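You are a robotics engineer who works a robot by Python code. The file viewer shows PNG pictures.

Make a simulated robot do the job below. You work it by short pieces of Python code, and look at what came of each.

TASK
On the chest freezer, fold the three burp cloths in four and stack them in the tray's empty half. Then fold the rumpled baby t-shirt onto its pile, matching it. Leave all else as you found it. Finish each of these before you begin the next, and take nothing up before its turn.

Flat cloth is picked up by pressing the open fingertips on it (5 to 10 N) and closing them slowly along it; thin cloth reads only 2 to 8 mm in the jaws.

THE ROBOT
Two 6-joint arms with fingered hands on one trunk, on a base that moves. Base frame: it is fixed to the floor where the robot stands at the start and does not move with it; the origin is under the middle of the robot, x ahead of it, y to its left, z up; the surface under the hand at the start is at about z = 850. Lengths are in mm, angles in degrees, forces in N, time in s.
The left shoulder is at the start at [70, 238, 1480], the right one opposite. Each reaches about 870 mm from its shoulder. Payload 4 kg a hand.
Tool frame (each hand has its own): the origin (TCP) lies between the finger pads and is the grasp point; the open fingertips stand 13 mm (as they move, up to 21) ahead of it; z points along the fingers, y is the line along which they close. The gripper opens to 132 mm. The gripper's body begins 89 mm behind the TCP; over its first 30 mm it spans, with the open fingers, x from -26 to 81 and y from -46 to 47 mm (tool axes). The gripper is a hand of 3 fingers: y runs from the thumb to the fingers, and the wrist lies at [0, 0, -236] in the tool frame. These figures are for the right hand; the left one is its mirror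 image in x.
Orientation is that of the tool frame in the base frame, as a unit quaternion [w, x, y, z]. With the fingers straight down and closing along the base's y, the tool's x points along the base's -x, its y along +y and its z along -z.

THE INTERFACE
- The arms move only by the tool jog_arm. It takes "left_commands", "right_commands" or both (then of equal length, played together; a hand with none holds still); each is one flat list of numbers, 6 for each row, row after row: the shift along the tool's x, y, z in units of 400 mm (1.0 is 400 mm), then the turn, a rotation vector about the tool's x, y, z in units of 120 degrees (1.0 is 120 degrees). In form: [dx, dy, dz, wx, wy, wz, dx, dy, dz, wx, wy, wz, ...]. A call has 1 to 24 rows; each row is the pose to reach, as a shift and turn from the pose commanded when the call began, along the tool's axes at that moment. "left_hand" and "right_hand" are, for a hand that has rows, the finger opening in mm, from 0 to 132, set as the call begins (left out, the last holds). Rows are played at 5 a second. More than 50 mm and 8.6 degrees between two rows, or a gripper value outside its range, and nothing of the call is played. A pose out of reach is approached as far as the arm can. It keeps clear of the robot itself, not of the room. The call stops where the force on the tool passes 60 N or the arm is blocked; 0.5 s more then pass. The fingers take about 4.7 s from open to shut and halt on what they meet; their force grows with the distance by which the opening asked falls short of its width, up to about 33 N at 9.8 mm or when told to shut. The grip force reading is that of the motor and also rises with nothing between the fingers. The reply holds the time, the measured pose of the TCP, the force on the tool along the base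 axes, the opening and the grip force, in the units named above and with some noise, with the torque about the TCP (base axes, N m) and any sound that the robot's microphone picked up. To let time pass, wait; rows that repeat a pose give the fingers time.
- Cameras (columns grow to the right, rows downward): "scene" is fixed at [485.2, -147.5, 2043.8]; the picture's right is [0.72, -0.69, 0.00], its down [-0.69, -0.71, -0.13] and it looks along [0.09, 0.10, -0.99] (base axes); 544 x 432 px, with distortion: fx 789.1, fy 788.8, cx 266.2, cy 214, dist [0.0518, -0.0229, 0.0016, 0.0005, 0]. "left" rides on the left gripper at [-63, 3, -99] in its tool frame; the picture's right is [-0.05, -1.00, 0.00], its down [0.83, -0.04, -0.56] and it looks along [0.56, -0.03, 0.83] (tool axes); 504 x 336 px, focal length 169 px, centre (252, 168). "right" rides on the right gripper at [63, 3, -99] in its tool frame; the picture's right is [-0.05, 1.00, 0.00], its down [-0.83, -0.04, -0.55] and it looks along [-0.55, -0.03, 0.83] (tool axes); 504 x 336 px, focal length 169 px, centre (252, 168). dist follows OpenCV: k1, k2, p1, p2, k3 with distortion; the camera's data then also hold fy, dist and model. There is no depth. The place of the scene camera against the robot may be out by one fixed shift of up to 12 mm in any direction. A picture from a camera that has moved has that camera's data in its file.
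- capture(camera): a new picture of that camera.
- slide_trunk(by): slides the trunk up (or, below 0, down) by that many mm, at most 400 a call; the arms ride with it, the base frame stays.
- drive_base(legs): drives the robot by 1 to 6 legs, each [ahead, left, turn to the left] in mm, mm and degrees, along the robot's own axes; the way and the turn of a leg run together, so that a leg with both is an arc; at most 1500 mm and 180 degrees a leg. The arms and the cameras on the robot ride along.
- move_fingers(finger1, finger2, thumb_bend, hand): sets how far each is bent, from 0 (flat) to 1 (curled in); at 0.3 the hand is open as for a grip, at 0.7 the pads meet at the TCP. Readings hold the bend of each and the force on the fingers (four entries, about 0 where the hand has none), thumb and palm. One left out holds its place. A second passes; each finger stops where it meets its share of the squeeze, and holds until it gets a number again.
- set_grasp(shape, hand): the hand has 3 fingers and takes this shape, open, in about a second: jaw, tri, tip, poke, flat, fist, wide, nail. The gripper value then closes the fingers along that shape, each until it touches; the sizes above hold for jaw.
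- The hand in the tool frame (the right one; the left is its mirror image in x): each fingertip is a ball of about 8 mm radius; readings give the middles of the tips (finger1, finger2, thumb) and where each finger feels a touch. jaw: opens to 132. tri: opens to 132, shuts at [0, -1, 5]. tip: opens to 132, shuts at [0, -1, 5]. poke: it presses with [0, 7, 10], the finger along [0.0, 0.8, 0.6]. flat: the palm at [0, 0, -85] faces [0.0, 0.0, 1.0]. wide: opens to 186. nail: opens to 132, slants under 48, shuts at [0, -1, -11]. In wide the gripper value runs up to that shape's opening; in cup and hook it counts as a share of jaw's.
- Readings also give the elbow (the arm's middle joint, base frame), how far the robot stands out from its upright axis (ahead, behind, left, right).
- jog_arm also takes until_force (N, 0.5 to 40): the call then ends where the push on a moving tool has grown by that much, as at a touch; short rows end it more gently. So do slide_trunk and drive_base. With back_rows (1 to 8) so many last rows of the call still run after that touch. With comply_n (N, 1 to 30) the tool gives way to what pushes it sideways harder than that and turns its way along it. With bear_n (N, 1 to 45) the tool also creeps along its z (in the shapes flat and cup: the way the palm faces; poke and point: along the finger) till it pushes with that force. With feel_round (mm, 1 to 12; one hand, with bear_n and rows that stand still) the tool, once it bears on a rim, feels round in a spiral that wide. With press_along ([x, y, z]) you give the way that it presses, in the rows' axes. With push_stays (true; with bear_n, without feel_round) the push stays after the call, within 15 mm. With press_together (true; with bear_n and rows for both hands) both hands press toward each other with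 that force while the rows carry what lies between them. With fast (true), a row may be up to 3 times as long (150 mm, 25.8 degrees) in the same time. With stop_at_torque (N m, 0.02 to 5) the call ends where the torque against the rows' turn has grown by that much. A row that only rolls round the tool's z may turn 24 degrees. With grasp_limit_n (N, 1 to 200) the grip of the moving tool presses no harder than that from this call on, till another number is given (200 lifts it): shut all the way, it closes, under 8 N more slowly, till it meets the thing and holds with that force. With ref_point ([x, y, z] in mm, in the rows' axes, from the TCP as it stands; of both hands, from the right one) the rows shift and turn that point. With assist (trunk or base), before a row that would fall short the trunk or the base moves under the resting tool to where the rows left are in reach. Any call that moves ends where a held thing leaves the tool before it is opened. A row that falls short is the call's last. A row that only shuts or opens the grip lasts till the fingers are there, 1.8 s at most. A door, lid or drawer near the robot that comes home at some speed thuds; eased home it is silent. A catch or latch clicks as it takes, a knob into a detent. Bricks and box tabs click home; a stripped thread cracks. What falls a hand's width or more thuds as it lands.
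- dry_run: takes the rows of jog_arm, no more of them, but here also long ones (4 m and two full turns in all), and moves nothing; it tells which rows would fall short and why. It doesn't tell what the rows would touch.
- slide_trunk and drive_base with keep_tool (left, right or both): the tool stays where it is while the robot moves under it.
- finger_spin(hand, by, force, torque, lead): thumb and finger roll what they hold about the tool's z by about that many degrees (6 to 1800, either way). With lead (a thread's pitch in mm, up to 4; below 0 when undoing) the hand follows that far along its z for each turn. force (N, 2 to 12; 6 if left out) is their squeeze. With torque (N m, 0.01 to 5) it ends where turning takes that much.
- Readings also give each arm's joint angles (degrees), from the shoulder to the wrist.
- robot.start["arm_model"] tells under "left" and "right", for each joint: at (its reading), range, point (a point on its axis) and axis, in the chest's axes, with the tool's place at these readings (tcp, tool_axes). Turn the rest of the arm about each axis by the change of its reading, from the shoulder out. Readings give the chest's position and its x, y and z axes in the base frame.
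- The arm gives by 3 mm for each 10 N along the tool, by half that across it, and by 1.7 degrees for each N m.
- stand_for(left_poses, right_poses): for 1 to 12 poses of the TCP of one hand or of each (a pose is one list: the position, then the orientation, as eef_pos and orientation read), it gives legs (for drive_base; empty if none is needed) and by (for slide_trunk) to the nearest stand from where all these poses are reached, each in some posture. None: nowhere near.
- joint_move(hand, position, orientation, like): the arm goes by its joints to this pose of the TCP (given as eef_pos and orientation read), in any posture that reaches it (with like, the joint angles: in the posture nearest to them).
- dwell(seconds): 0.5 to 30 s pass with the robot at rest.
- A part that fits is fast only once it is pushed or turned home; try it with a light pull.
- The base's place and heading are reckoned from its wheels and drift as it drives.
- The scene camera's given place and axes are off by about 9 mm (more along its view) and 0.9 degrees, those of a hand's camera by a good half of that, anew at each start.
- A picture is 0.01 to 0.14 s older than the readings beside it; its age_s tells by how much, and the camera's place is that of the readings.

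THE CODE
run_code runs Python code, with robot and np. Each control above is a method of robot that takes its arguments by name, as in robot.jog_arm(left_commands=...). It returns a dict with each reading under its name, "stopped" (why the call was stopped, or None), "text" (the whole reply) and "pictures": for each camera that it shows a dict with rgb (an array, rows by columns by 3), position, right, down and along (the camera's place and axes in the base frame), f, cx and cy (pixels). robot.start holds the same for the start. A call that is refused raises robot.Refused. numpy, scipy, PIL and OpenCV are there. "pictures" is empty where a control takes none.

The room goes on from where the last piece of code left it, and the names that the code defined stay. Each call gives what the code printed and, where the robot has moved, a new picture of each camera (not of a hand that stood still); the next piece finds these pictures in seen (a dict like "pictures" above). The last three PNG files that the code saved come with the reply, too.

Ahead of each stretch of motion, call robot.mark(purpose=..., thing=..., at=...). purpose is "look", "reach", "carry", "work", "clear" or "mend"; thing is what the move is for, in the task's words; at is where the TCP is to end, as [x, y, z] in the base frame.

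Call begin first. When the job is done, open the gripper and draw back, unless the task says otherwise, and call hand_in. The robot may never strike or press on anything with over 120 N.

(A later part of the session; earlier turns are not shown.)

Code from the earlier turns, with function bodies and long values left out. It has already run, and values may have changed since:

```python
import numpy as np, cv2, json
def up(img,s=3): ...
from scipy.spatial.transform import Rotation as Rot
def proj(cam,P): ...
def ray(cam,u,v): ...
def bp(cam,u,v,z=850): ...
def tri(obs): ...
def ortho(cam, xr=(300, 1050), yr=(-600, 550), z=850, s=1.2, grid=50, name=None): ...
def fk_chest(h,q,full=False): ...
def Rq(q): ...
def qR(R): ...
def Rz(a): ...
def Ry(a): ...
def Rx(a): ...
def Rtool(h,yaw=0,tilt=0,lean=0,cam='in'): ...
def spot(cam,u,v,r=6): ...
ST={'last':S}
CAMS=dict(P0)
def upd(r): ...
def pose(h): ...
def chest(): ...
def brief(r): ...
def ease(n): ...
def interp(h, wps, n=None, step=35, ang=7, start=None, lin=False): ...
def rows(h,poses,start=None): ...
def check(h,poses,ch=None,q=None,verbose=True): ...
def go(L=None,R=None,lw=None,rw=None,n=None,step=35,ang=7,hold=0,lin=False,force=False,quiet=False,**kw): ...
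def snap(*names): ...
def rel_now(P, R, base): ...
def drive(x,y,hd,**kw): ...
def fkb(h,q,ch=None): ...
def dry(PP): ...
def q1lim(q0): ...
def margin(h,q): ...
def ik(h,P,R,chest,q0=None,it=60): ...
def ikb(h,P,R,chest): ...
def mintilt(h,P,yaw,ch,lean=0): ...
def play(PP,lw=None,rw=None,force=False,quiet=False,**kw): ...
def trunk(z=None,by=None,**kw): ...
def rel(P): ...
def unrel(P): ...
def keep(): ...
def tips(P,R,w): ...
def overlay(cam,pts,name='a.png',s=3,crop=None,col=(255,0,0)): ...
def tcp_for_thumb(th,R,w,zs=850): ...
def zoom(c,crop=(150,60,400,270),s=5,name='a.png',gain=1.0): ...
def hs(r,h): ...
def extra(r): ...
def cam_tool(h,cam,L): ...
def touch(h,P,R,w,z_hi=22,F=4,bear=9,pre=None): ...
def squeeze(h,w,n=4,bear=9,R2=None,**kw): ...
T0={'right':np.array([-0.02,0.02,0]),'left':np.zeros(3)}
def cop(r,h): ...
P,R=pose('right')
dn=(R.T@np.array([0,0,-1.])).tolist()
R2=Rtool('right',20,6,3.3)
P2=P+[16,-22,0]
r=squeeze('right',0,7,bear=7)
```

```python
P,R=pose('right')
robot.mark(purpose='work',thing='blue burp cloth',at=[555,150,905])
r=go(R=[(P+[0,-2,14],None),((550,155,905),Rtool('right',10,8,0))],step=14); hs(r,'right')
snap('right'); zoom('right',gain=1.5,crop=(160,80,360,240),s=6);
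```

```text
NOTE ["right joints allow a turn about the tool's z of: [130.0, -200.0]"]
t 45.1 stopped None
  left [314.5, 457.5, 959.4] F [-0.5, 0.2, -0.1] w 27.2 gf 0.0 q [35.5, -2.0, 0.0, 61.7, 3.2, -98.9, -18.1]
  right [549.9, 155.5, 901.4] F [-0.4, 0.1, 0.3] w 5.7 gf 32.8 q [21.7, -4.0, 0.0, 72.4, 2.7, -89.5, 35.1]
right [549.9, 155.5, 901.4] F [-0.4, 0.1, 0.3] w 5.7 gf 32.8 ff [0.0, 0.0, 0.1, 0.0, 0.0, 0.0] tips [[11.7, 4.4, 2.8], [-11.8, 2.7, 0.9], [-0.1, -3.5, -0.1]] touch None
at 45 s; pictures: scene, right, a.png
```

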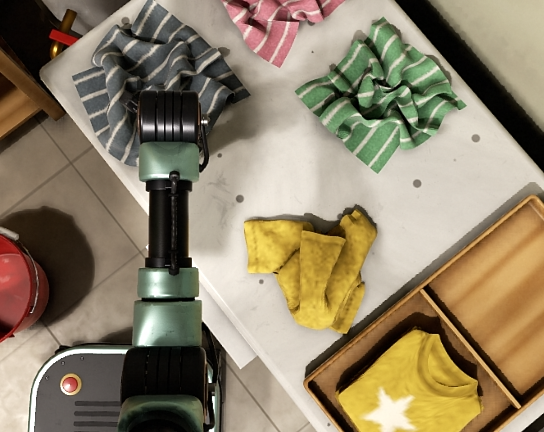

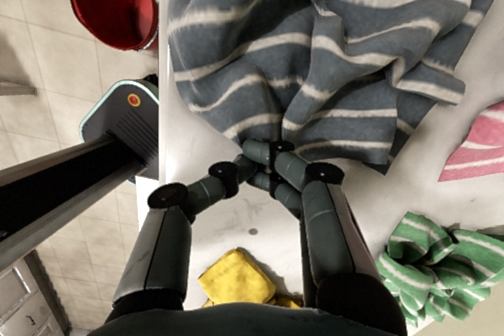

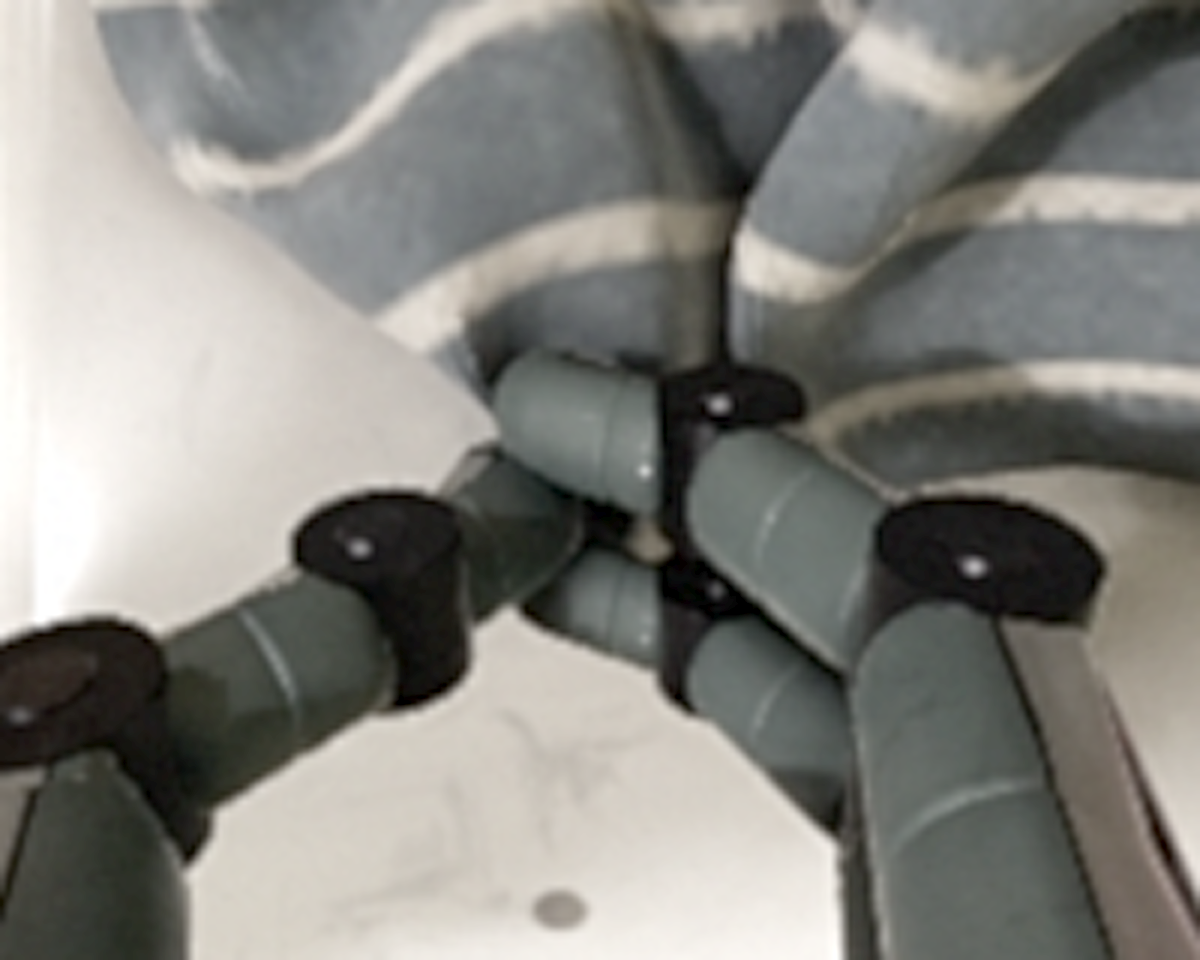

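```python
Pt=np.array([552,62,897.]); Rt=Rtool('right',8,26,0)
B2=(40,-68,22)
print(ikb('right',Pt,Rt,(B2[0]+3,B2[1]+1,1430,B2[2])))
robot.mark(purpose='work',thing='blue burp cloth',at=Pt.tolist())
r=go(R=[(Pt,Rt)],step=16); hs(r,'right')
r=drive(*B2,keep_tool='right'); hs(r,'right')
snap('scene','left','right')
ortho(CAMS['scene'],xr=(440,800),yr=(-50,420),s=2.5,grid=20,name='a.png');
ortho(CAMS['left'],xr=(440,800),yr=(-50,420),s=2.5,grid=20,name='b.png');
```

```text
(0.9798447782887862, array([ 15.40053757,  -8.83617672,   0.        ,  75.25841771,
        16.52340086, -83.85326076,  15.09420448]))
NOTE ["right joints allow a turn about the tool's z of: [130.0, -200.0]"]
t 46.9 stopped None
  left [314.8, 457.0, 959.6] F [-0.3, 0.0, 0.2] w 27.2 gf 0.1 q [35.6, -2.0, 0.0, 61.5, 3.2, -98.8, -18.1]
  right [551.5, 61.3, 896.9] F [-0.2, 0.6, 0.2] w 5.1 gf 33.1 q [1.9, 16.1, 0.0, 90.9, 37.6, -77.6, 34.1]
right [551.5, 61.3, 896.9] F [-0.2, 0.6, 0.2] w 5.1 gf 33.1 ff [0.0, 0.0, 0.0, 0.0, 0.0, 0.1] tips [[11.7, 4.4, 2.8], [-11.8, 4.1, 1.8], [0.2, -1.8, -1.2]] touch None
t 50.9 stopped None
  left [514.5, 338.0, 959.5] F [-0.3, 0.4, -0.1] w 27.2 gf 0.0 q [35.5, -2.0, 0.0, 61.7, 3.2, -98.9, -18.1]
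  right [551.3, 61.3, 896.9] F [0.2, 0.5, 0.3] w 4.4 gf 32.5 q [14.7, -9.2, 0.0, 76.7, 16.2, -84.2, 15.6]
[42.2, -66.7, 21.8] [43.3, -67.5, 1430.1]
right [551.3, 61.3, 896.9] F [0.2, 0.5, 0.3] w 4.4 gf 32.5 ff [0.1, 0.0, 0.0, 0.0, 0.0, 0.0] tips [[11.4, 2.2, 2.9], [-11.8, 4.1, 1.8], [0.2, -1.8, -1.2]] touch None
at 51 s; pictures: scene, right, left, a.png, b.png
```

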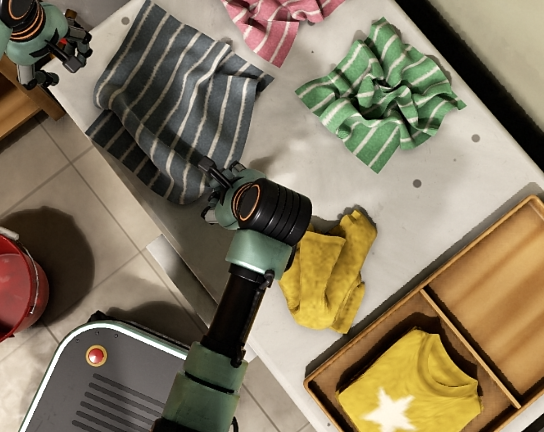

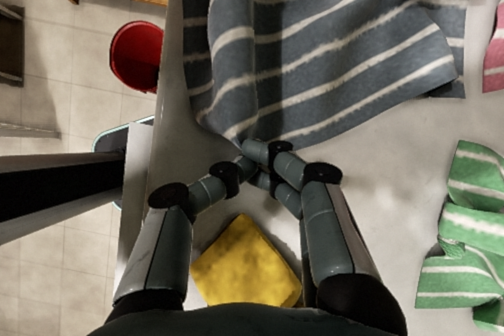

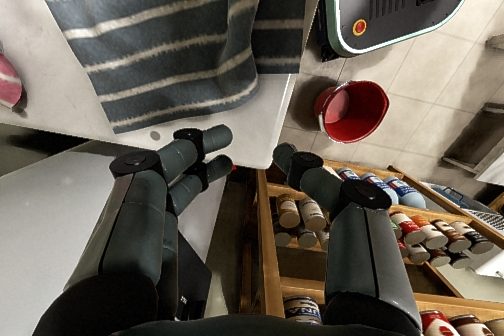

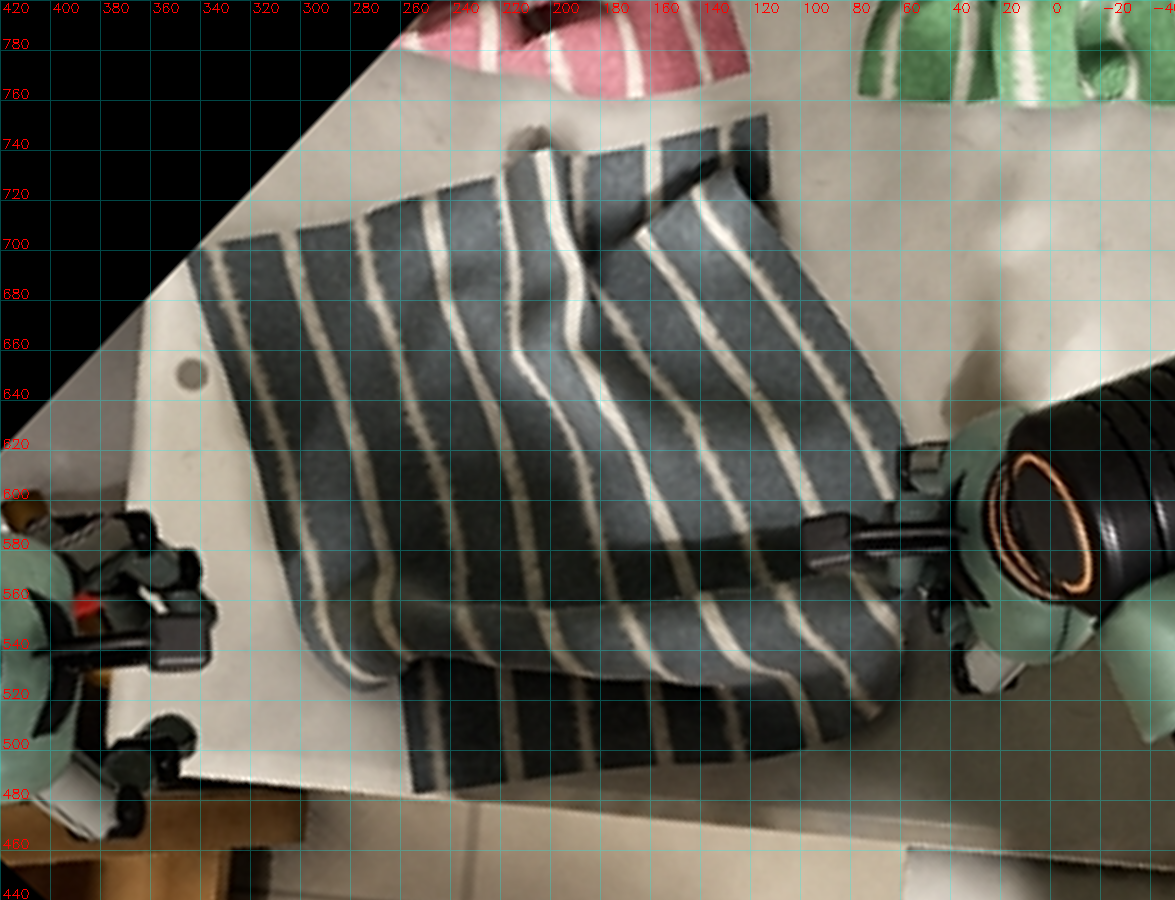

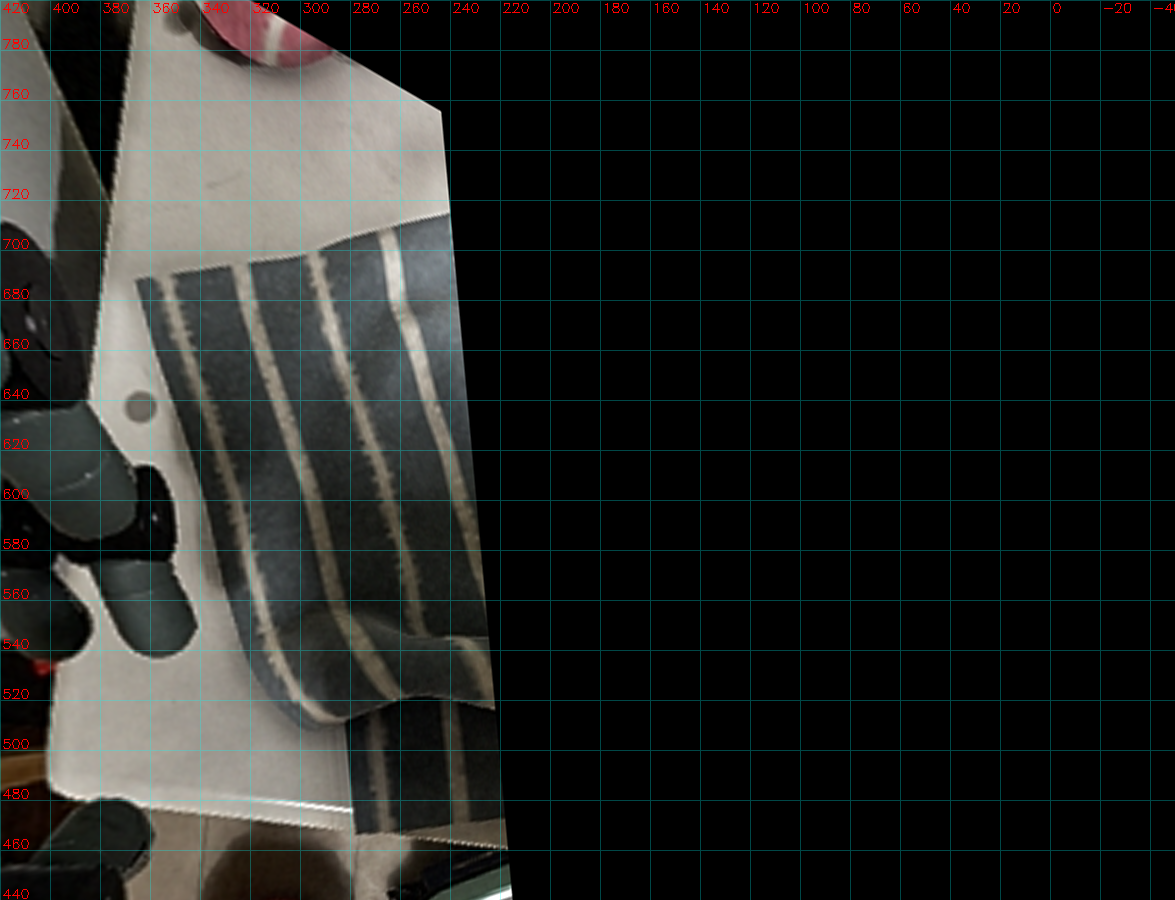

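```python
def tips(P,R,w):
    T=np.array([[11.8,w/2+8.5,5.2],[-11.8,w/2+8.5,5.2],[0,-w/2-8.5,4.1]])
    return np.array(P)+T@R.T
def tcp_for_thumb(th,R,w,zs=854):
    T=tips((0,0,0),R,w); P=np.array([th[0],th[1],0.])-T[2]; P[2]=zs+8-T[:,2].min(); return P
def level(h,yaw,t,w,bias=0.3):
    l=np.degrees(np.arcsin((11.8*abs(np.sin(np.radians(t)))+1.1+bias)/(w+17)))
    return Rtool(h,yaw,t,l)
for t in (4,8,12):
    RD=level('left',-3,t,21); PD=tcp_for_thumb((479,264),RD,21)
    print(t,PD.round(1),ikb('left',PD,RD,chest())[0],ikb('left',PD+[-8,0,25],RD,chest())[0])
```

```text
4 [497.7 263.3 867.2] 2.5020350376664666 1.4553789793680902
8 [497.6 263.6 867.6] 4.586924515528539 3.704856174994723
12 [497.5 263.9 867.9] 6.698002251492188 5.959739887818076
at 51 s; pictures: none, as the robot has not moved
```

```python
RD=level('left',-3,3,21); PD=tcp_for_thumb((480,264),RD,21)
robot.mark(purpose='reach',thing='blue burp cloth',at=PD.tolist())
r=go(L=[(PD+[-16,10,50],RD),(PD+[-10,0,14],RD)],lw=21,step=25); hs(r,'left')
snap('left'); T=tips(PD,RD,21);T[:,2]=853
overlay(CAMS['left'],list(T),s=5,crop=(130,60,380,250))
```

```text
NOTE ["left joints allow a turn about the tool's z of: [150.0, -190.0]"]
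t 52.5 stopped None
  left [489.1, 262.9, 880.8] F [-0.5, 0.0, 0.0] w 21.9 gf 0.0 q [22.5, -9.9, 0.0, 66.8, -5.4, -88.0, -21.2]
  right [552.0, 61.2, 896.7] F [0.2, 0.8, 0.1] w 4.4 gf 33.3 q [14.7, -9.1, 0.0, 76.6, 16.2, -84.1, 15.6]
left [489.1, 262.9, 880.8] F [-0.5, 0.0, 0.0] w 21.9 gf 0.0 ff [0.0, 0.0, 0.0, 0.0, 0.1, 0.1] tips [[-12.2, 18.1, 5.5], [11.3, 18.4, 4.4], [0.4, -20.3, 4.0]] touch None
at 52 s; pictures: scene, left, a.png
```

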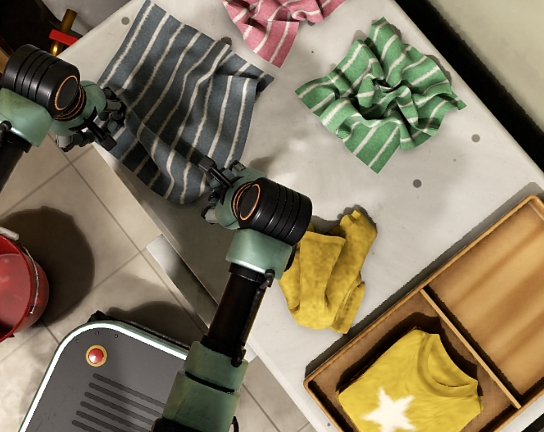

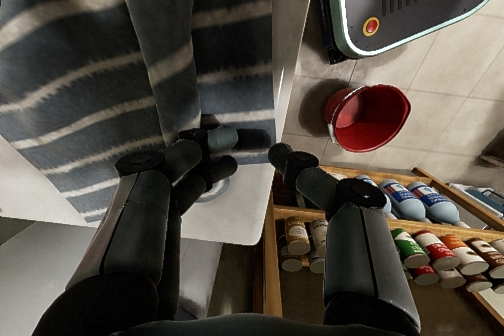

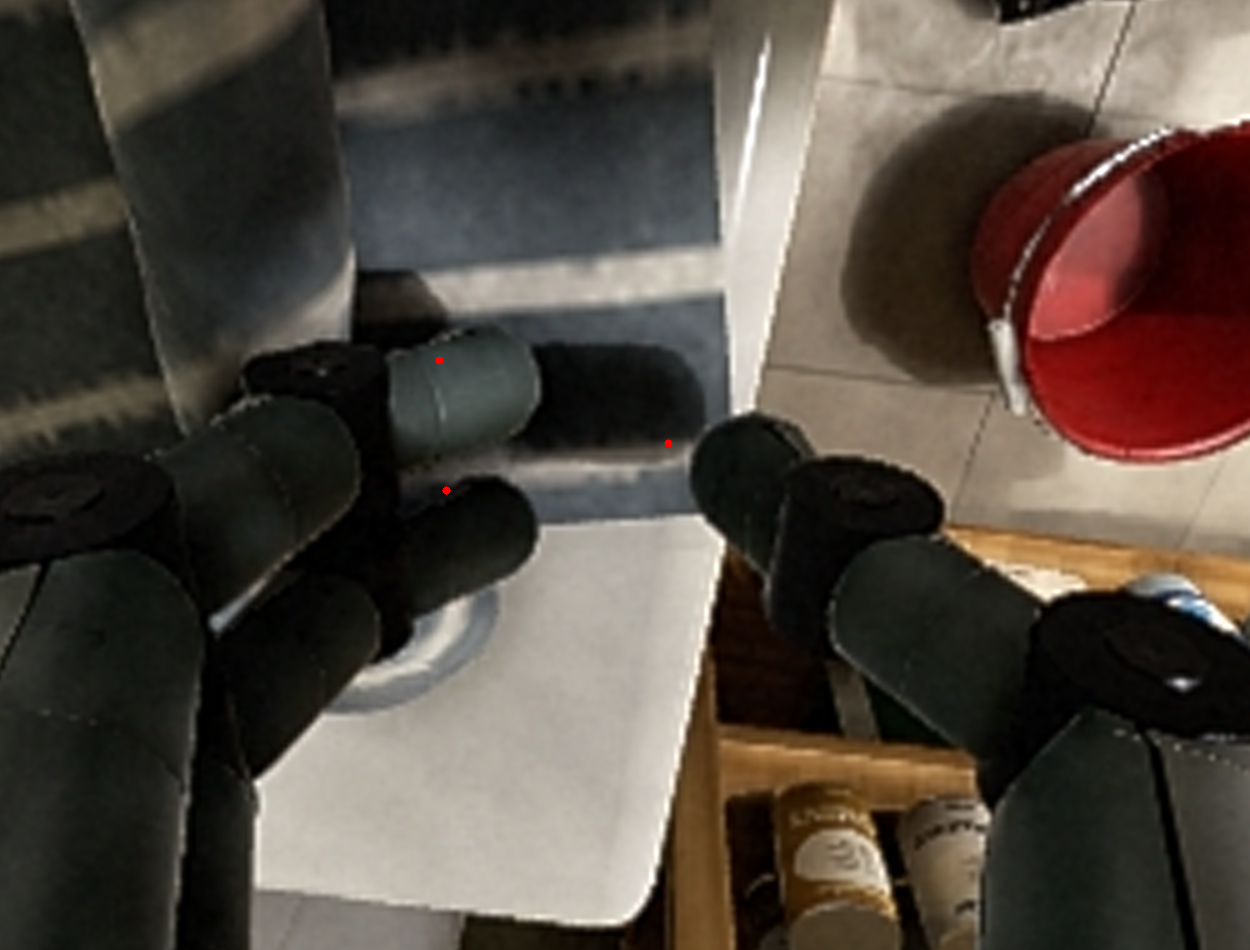

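```python
def baseline(h):
    L=ST['last']; R=Rq(L[h+'_orientation']); T0[h]=R.T@np.array(L[h+'_torque']); F0[h]=R.T@np.array(L[h+'_ft_force'])
F0={'left':np.zeros(3),'right':np.zeros(3)}
def cop(r,h):
    R=Rq(r[h+'_orientation']); T=R.T@np.array(r[h+'_torque'])-T0[h]; F=R.T@np.array(r[h+'_ft_force'])-F0[h]
    y=(T[0]+0.014*F[1])/F[2]*1000 if abs(F[2])>1 else np.nan
    print('  cop y',round(y,1),'Ttool',T.round(2),'Ftool',F.round(1)); return y
def touch(h,P,R,w=None,z_hi=12,F=3,bear=7,pre=None):
    pp=interp(h,(pre or [])+[(P+[0,0,z_hi],R)])+[(P+[0,0,dz],R) for dz in np.arange(z_hi-4,-9,-4)]
    r=play({h:pp},until_force=F,quiet=True,**{h[0]+'w':w})
    if not r['stopped']: print('no touch')
    Pn,Rn=pose(h); dn=(Rn.T@np.array([0,0,-1.])).tolist()
    r=upd(robot.jog_arm(**{h+'_commands':[0.0]*6*3},bear_n=bear,press_along=dn)); hs(r,h); cop(r,h)
    return r
baseline('left'); print(T0,F0)
r=touch('left',PD,RD,z_hi=8)
snap('left'); zoom('left',gain=1.6,crop=(160,80,360,240),s=6);
```

```text
{'right': array([-0.02,  0.02,  0.  ]), 'left': array([-0.09025754,  0.00531569, -0.00503193])} {'left': array([-0.02815365, -0.49872785, -0.0218609 ]), 'right': array([0., 0., 0.])}
left [498.4, 263.3, 865.6] F [-2.1, -0.3, 8.3] w 22.0 gf 0.1 ff [0.0, 0.1, 0.0, 0.0, 0.0, 0.0] tips [[-12.2, 18.1, 5.5], [11.3, 18.4, 4.4], [-0.5, -19.1, 4.2]] touch None
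  cop y -20.8 Ttool [ 0.19 -0.01 -0.02] Ftool [-0.8 -1.1 -8.4]
at 55 s; pictures: scene, left, a.png
```

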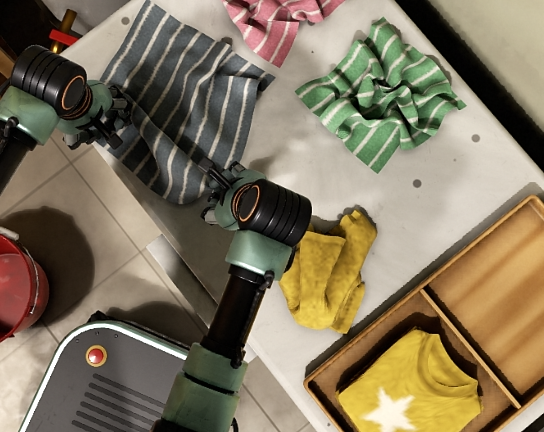

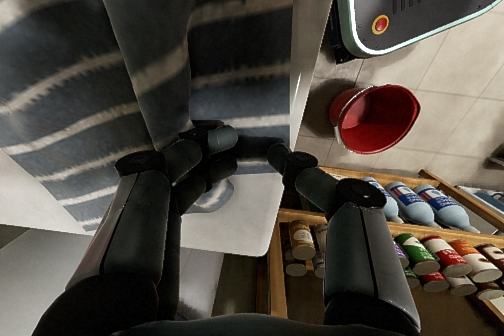

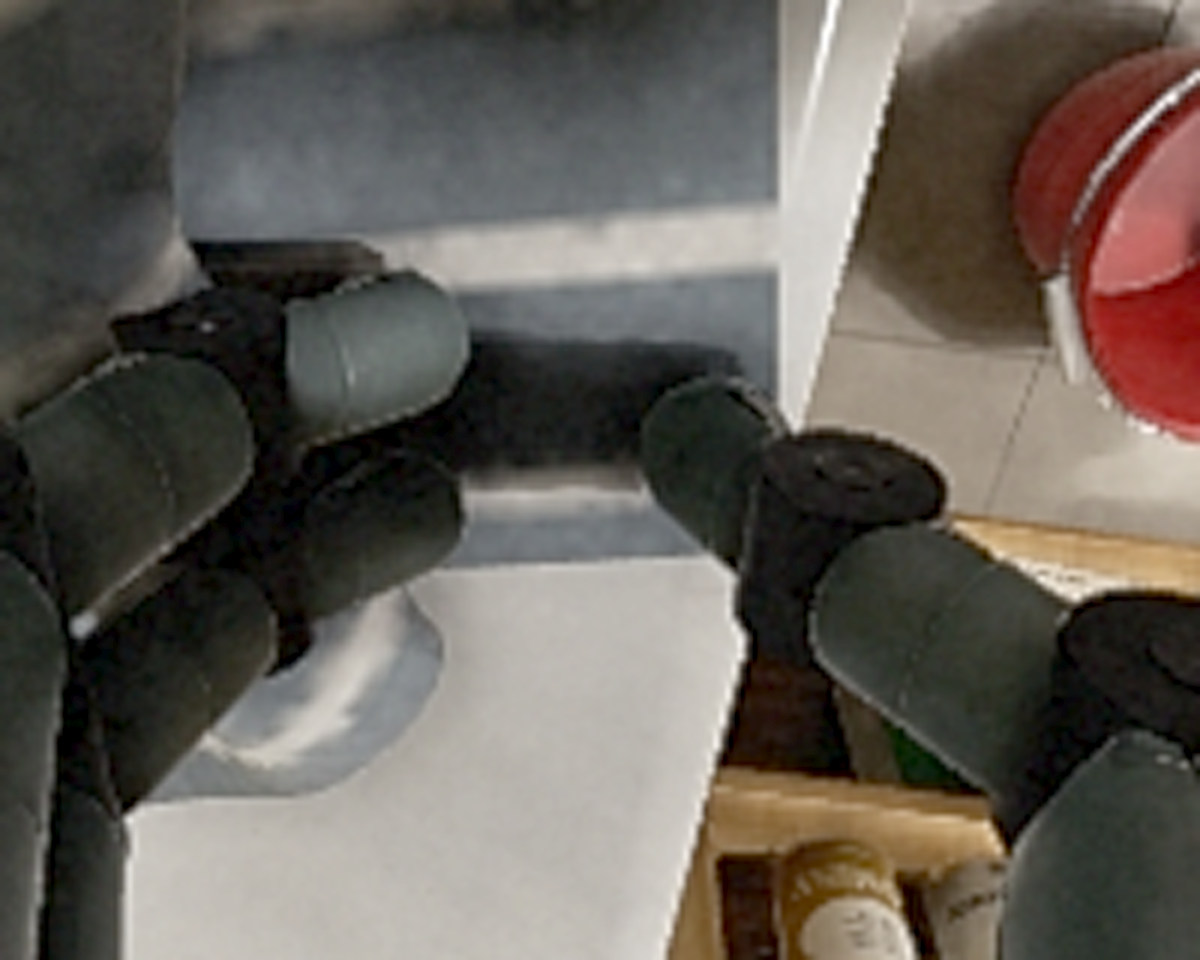

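```python
def relevel(h,dl,bear=8,n=3):
    P,R=pose(h); dn=(R.T@np.array([0,0,-1.])).tolist()
    ax=np.cross(R[:,1],[0,0,1.]); ax/=np.linalg.norm(ax)   # +dl raises the fingers (tool +y), lowers the thumb
    R2=Rot.from_rotvec(ax*np.radians(dl)).as_matrix()@R
    r=upd(robot.jog_arm(**{h+'_commands':rows(h,[(P,R2)]*n)},bear_n=bear,press_along=dn)); hs(r,h); return cop(r,h)
robot.mark(purpose='work',thing='blue burp cloth',at=pose('left')[0].tolist())
y=relevel('left',-2.2)
if abs(y)<11:
    r=squeeze('left',0,8,bear=8)
    snap('left'); zoom('left',gain=1.6,crop=(160,80,360,240),s=6)
```

```text
left [499.8, 263.2, 865.3] F [-1.1, -0.8, 8.9] w 21.5 gf 0.0 ff [0.1, 0.0, 0.0, 0.1, 0.1, 0.1] tips [[-12.2, 18.1, 5.5], [11.3, 18.4, 4.4], [-0.6, -20.0, 3.7]] touch None
  cop y -23.5 Ttool [ 0.21  0.06 -0.01] Ftool [-1.3 -0.4 -8.8]
at 56 s; pictures: scene
```

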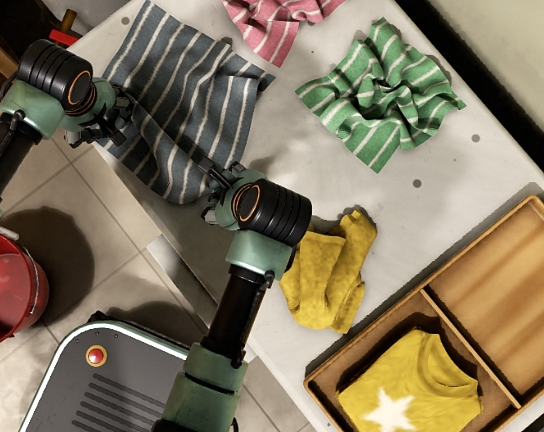

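```python
def tipz(h):
    P,R=pose(h); T=P+np.array(ST['last'][h+'_fingertips'])@R.T; print('  tips',T.round(1).tolist(),'lean',round(np.degrees(np.arcsin(R[2,1])),1),'tilt',round(np.degrees(np.arcsin(R[2,0])),1)); return T
tipz('left')
y=relevel('left',-2.2); tipz('left')
```

```text
tips [[517.3, 249.8, 860.8], [518.9, 273.2, 860.7], [479.9, 263.5, 861.3]] lean 1.1 tilt -2.9
left [500.1, 263.1, 865.6] F [0.1, -0.1, 7.8] w 19.9 gf 0.1 ff [0.1, 0.0, 0.1, 0.0, 0.0, 0.0] tips [[-12.2, 18.1, 5.5], [11.3, 18.4, 4.4], [0.0, -19.7, 5.0]] touch None
  cop y 2.9 Ttool [-0.03  0.    0.01] Ftool [-0.5  0.5 -7.8]
  tips [[517.4, 249.6, 860.5], [519.0, 273.1, 860.4], [480.4, 263.9, 860.8]] lean -0.6 tilt -3.0
at 57 s; pictures: scene
```

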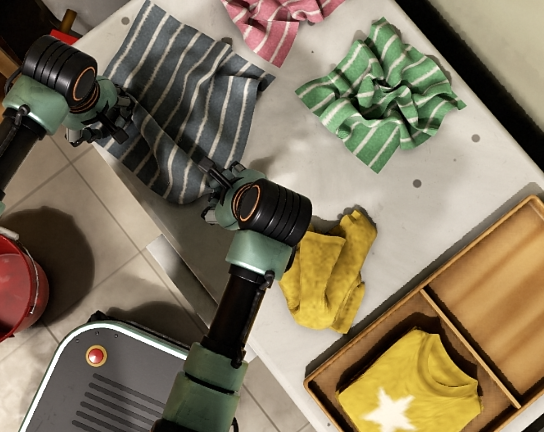

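```python
r=squeeze('left',0,8,bear=8)
snap('left'); zoom('left',gain=1.6,crop=(160,80,360,240),s=6);
```

```text
left [499.6, 263.0, 861.0] F [-1.1, -0.4, 6.7] w 0.0 gf 32.6 ff [0.1, 0.0, 0.1, 0.0, 0.0, 0.1] tips [[-12.3, -3.7, 0.5], [12.0, 3.9, 1.3], [-0.5, 5.5, -1.6]] touch None
[] 61.0
at 61 s; pictures: scene, left, a.png
```

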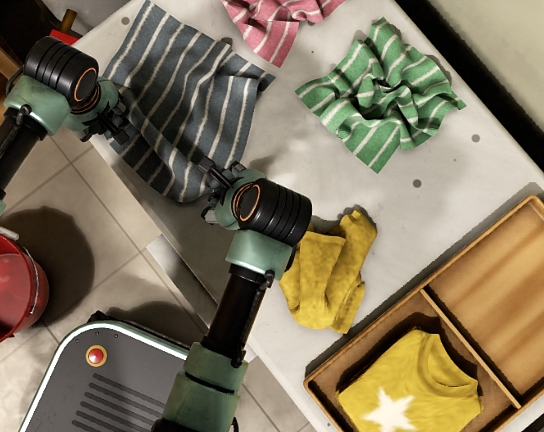

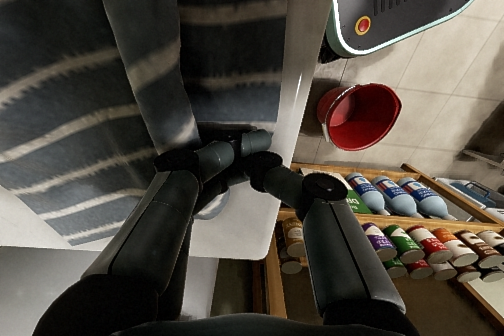

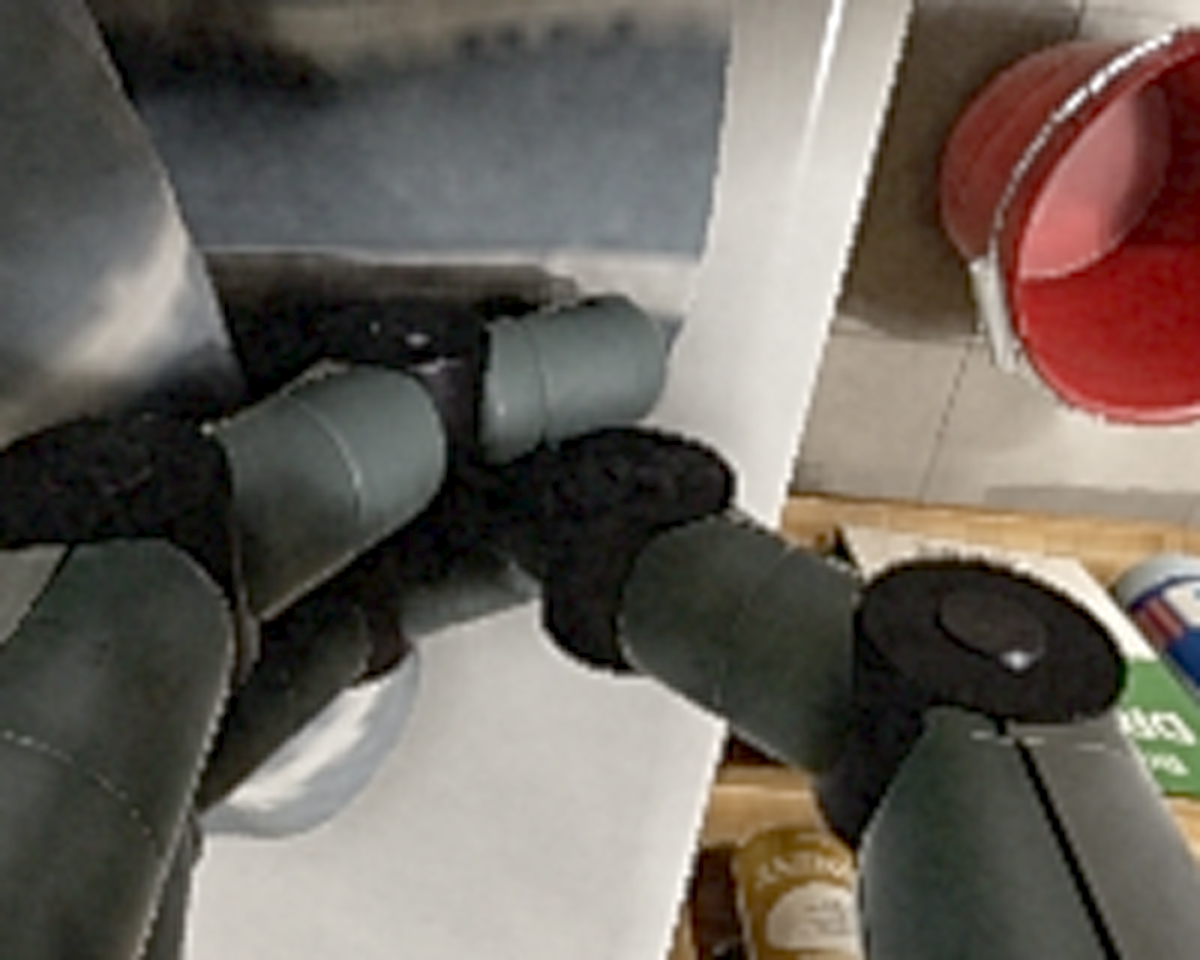

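```python
P,R=pose('left')
robot.mark(purpose='work',thing='blue burp cloth',at=(P+[0,0,40]).tolist())
r=go(L=[(P+[-3,0,40],None)],step=12); hs(r,'left')
snap('left'); zoom('left',gain=1.6,crop=(160,80,360,240),s=6);
```

```text
NOTE ["left joints allow a turn about the tool's z of: [150.0, -190.0]"]
t 63.3 stopped None
  left [496.7, 263.6, 897.9] F [-0.2, 0.2, 0.0] w 0.0 gf 2.7 q [27.0, -10.5, 0.0, 62.9, -6.8, -92.2, -20.2]
  right [551.8, 61.1, 896.8] F [0.0, 0.7, 0.2] w 4.4 gf 33.6 q [14.7, -9.1, 0.0, 76.7, 16.2, -84.2, 15.6]
left [496.7, 263.6, 897.9] F [-0.2, 0.2, 0.0] w 0.0 gf 2.7 ff [0.0, 0.0, 0.1, 0.0, 0.1, 0.0] tips [[-12.6, -2.2, 1.6], [11.8, 12.2, 5.3], [-0.5, 1.3, -0.5]] touch None
at 63 s; pictures: scene, left, a.png
```

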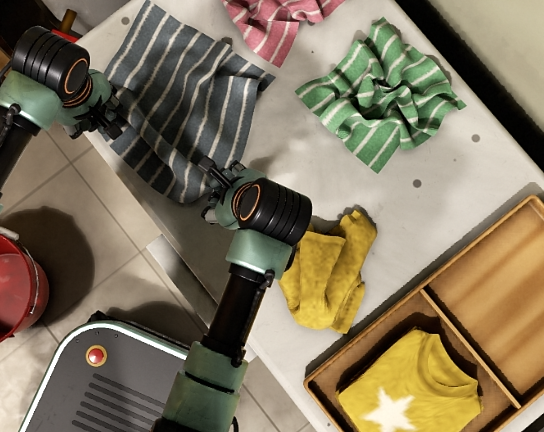

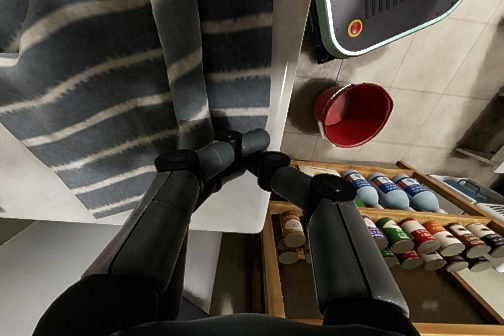

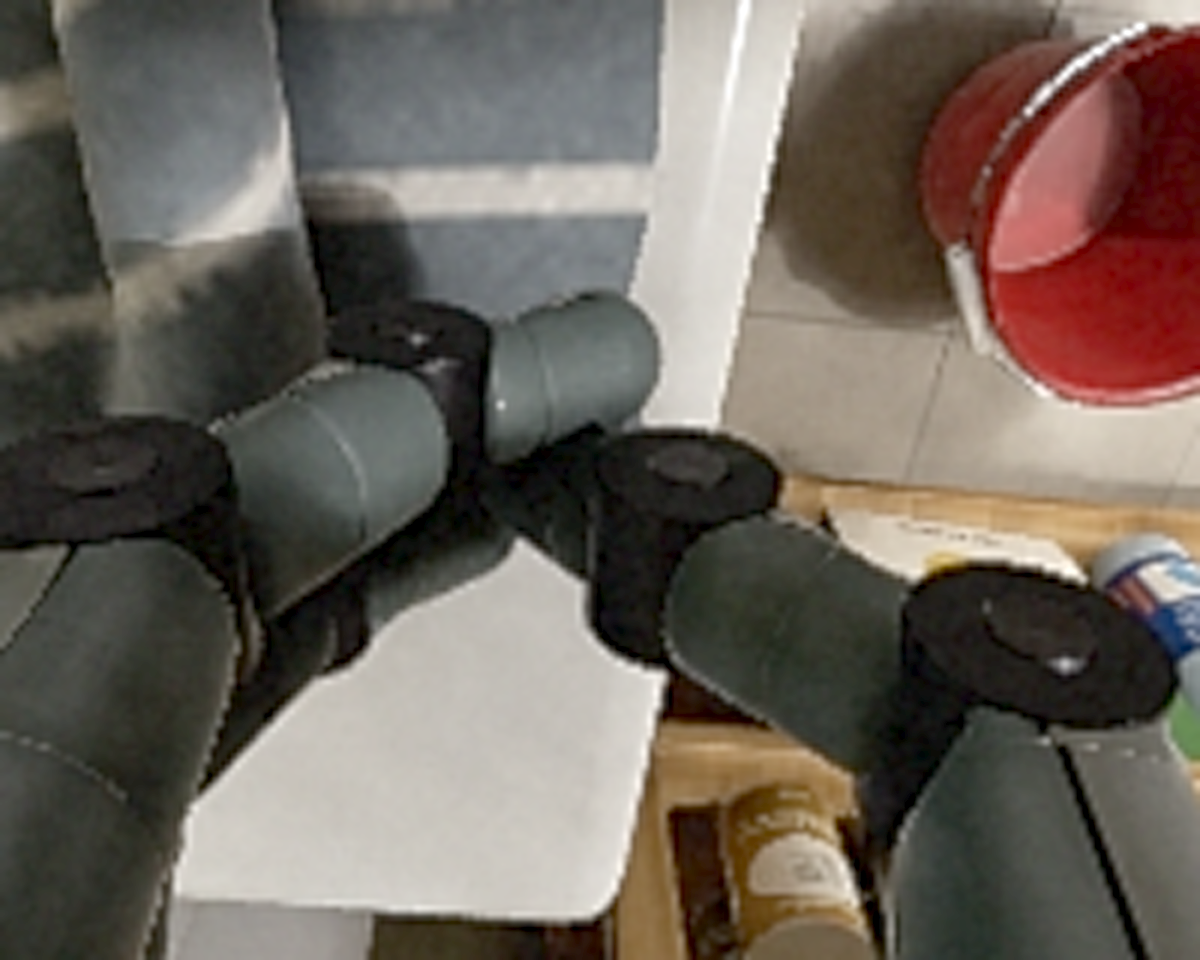

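```python
keep()
ortho(CAMS['left'],xr=(440,640),yr=(130,370),s=5,grid=20,z=853,name='a.png');
ortho(CAMS['scene'],xr=(452,652),yr=(110,350),s=5,grid=20,name='b.png');
```

```text
at 63 s; pictures: a.png, b.png
```

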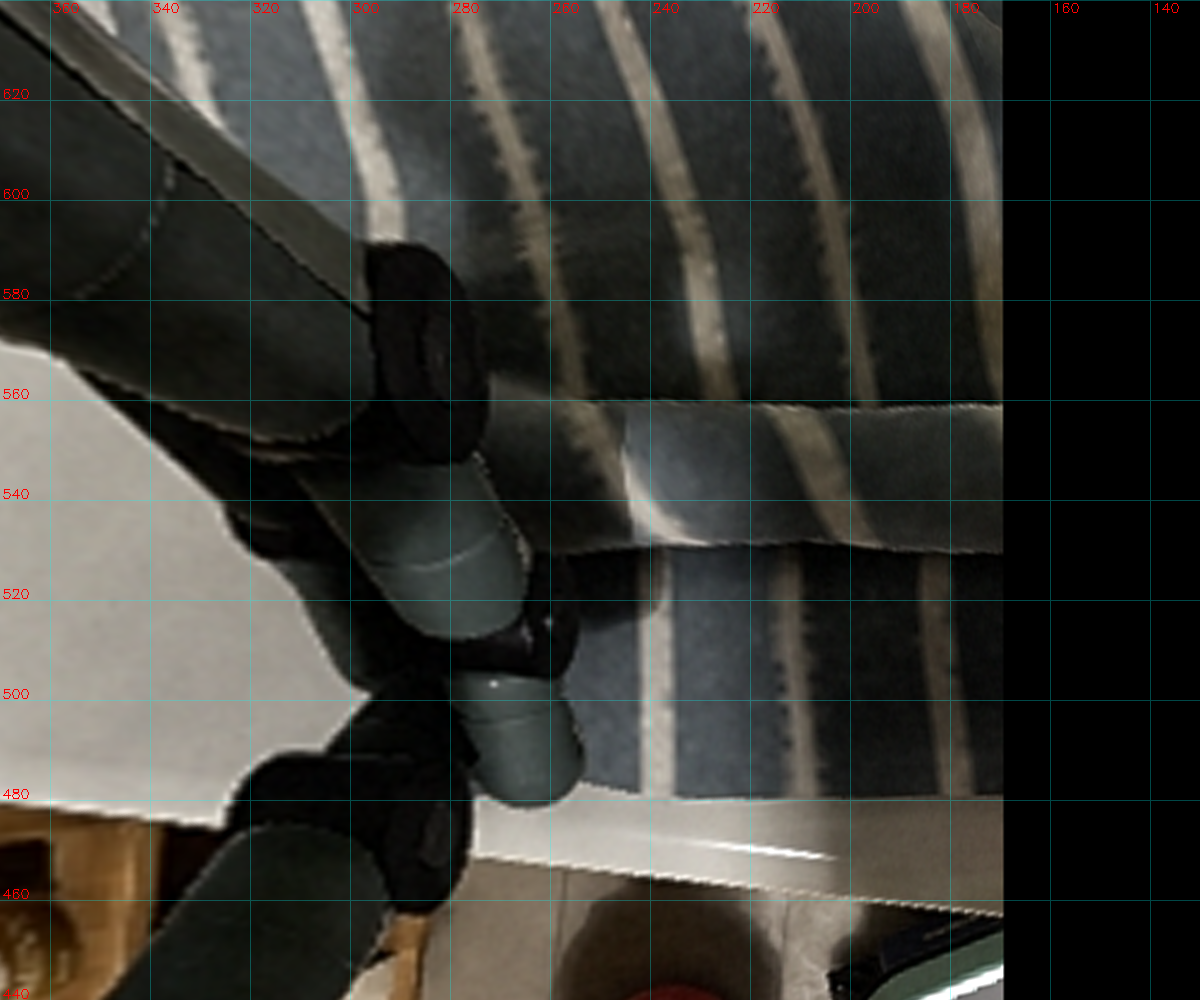

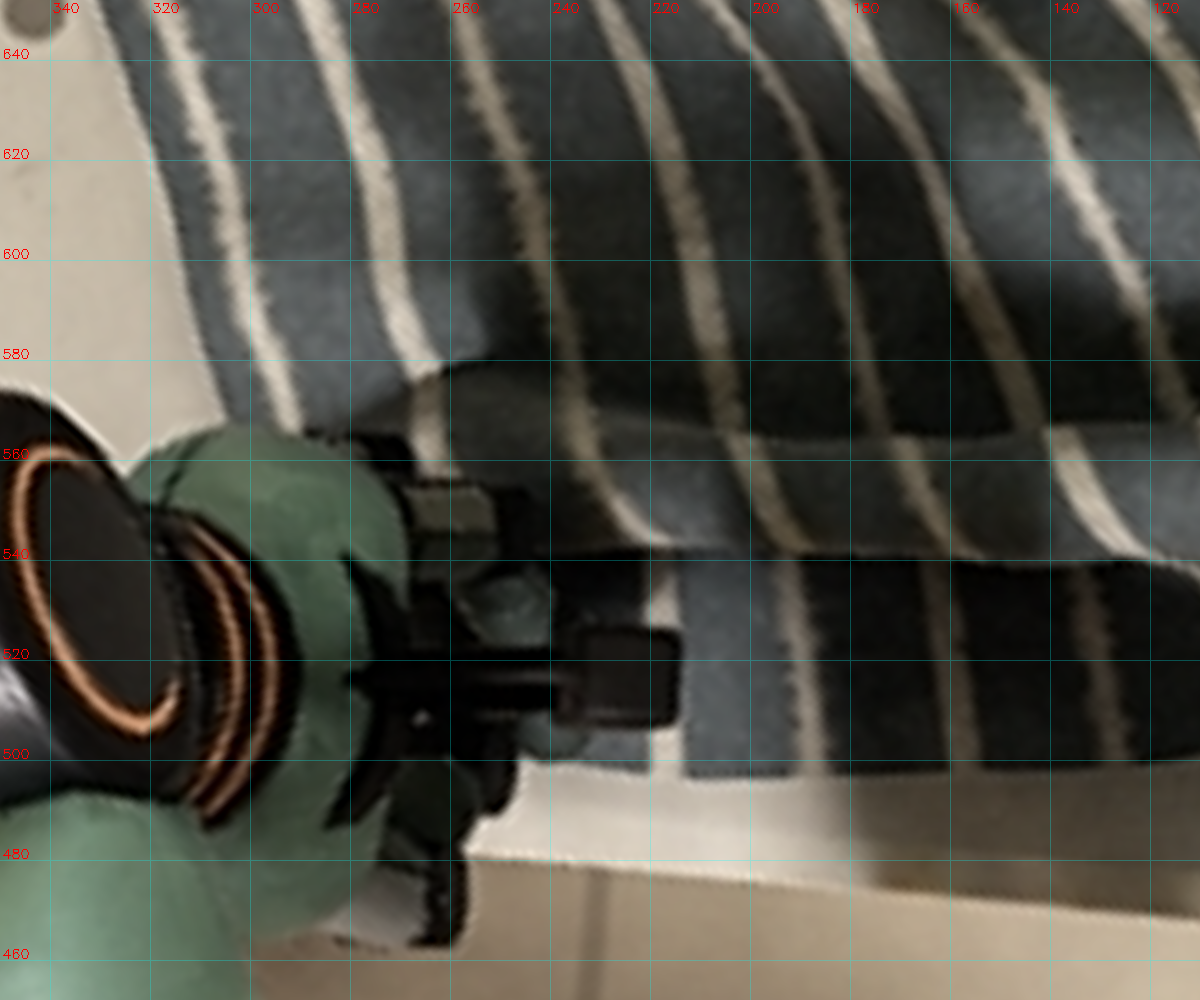

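```python
OFF={'left':-1.0,'right':0.8}
def level(h,yaw,t,w):
    l=np.degrees(np.arcsin((11.8*abs(np.sin(np.radians(t)))+OFF[h])/(w+17)))
    return Rtool(h,yaw,t,l)
def tcp_for_thumb(th,R,w,zs=852.7):
    T=tips((0,0,0),R,w); P=np.array([th[0],th[1],0.])-T[2]; P[2]=zs+8-T[:,2].min(); return P
for t in (3,6,9):
    RD=level('left',-62,t,40); PD=tcp_for_thumb((493,273),RD,40)
    print(t,PD.round(1),ikb('left',PD,RD,chest())[0],ikb('left',PD+[-12,0,25],RD,chest())[0])
RD=level('left',-62,4,40); PD=tcp_for_thumb((493,273),RD,40)
robot.mark(purpose='mend',thing='blue burp cloth',at=PD.tolist())
r=go(L=[(PD+[-14,6,36],level('left',-45,4,40)),(PD+[-12,0,12],RD)],lw=40,step=25); hs(r,'left')
snap('left'); T=tips(PD,RD,40);T[:,2]=853
overlay(CAMS['left'],list(T),s=5,crop=(130,60,380,250))
```

```text
3 [506.6 247.9 866.7] 0.9945568268736107 -0.7868746383426579
6 [506.8 248.1 867. ] 2.725375058010494 0.9322011097120768
9 [506.9 248.2 867.3] 4.6081530781324584 2.5890890007253997
NOTE ["left joints allow a turn about the tool's z of: [90.0, -250.0]"]
t 65.8 stopped None
  left [494.5, 247.6, 878.7] F [-0.4, 0.3, -0.1] w 41.6 gf 0.0 q [28.0, -12.5, 0.0, 57.3, -10.3, -89.6, -77.1]
  right [551.8, 61.0, 896.7] F [0.2, 0.7, 0.3] w 4.4 gf 33.0 q [14.7, -9.1, 0.0, 76.7, 16.2, -84.2, 15.6]
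left [494.5, 247.6, 878.7] F [-0.4, 0.3, -0.1] w 41.6 gf 0.0 ff [0.0, 0.0, 0.0, 0.1, 0.0, 0.0] tips [[-12.6, 28.1, 4.5], [11.5, 28.2, 5.6], [0.0, -29.0, 4.4]] touch None
at 66 s; pictures: scene, left, a.png
```

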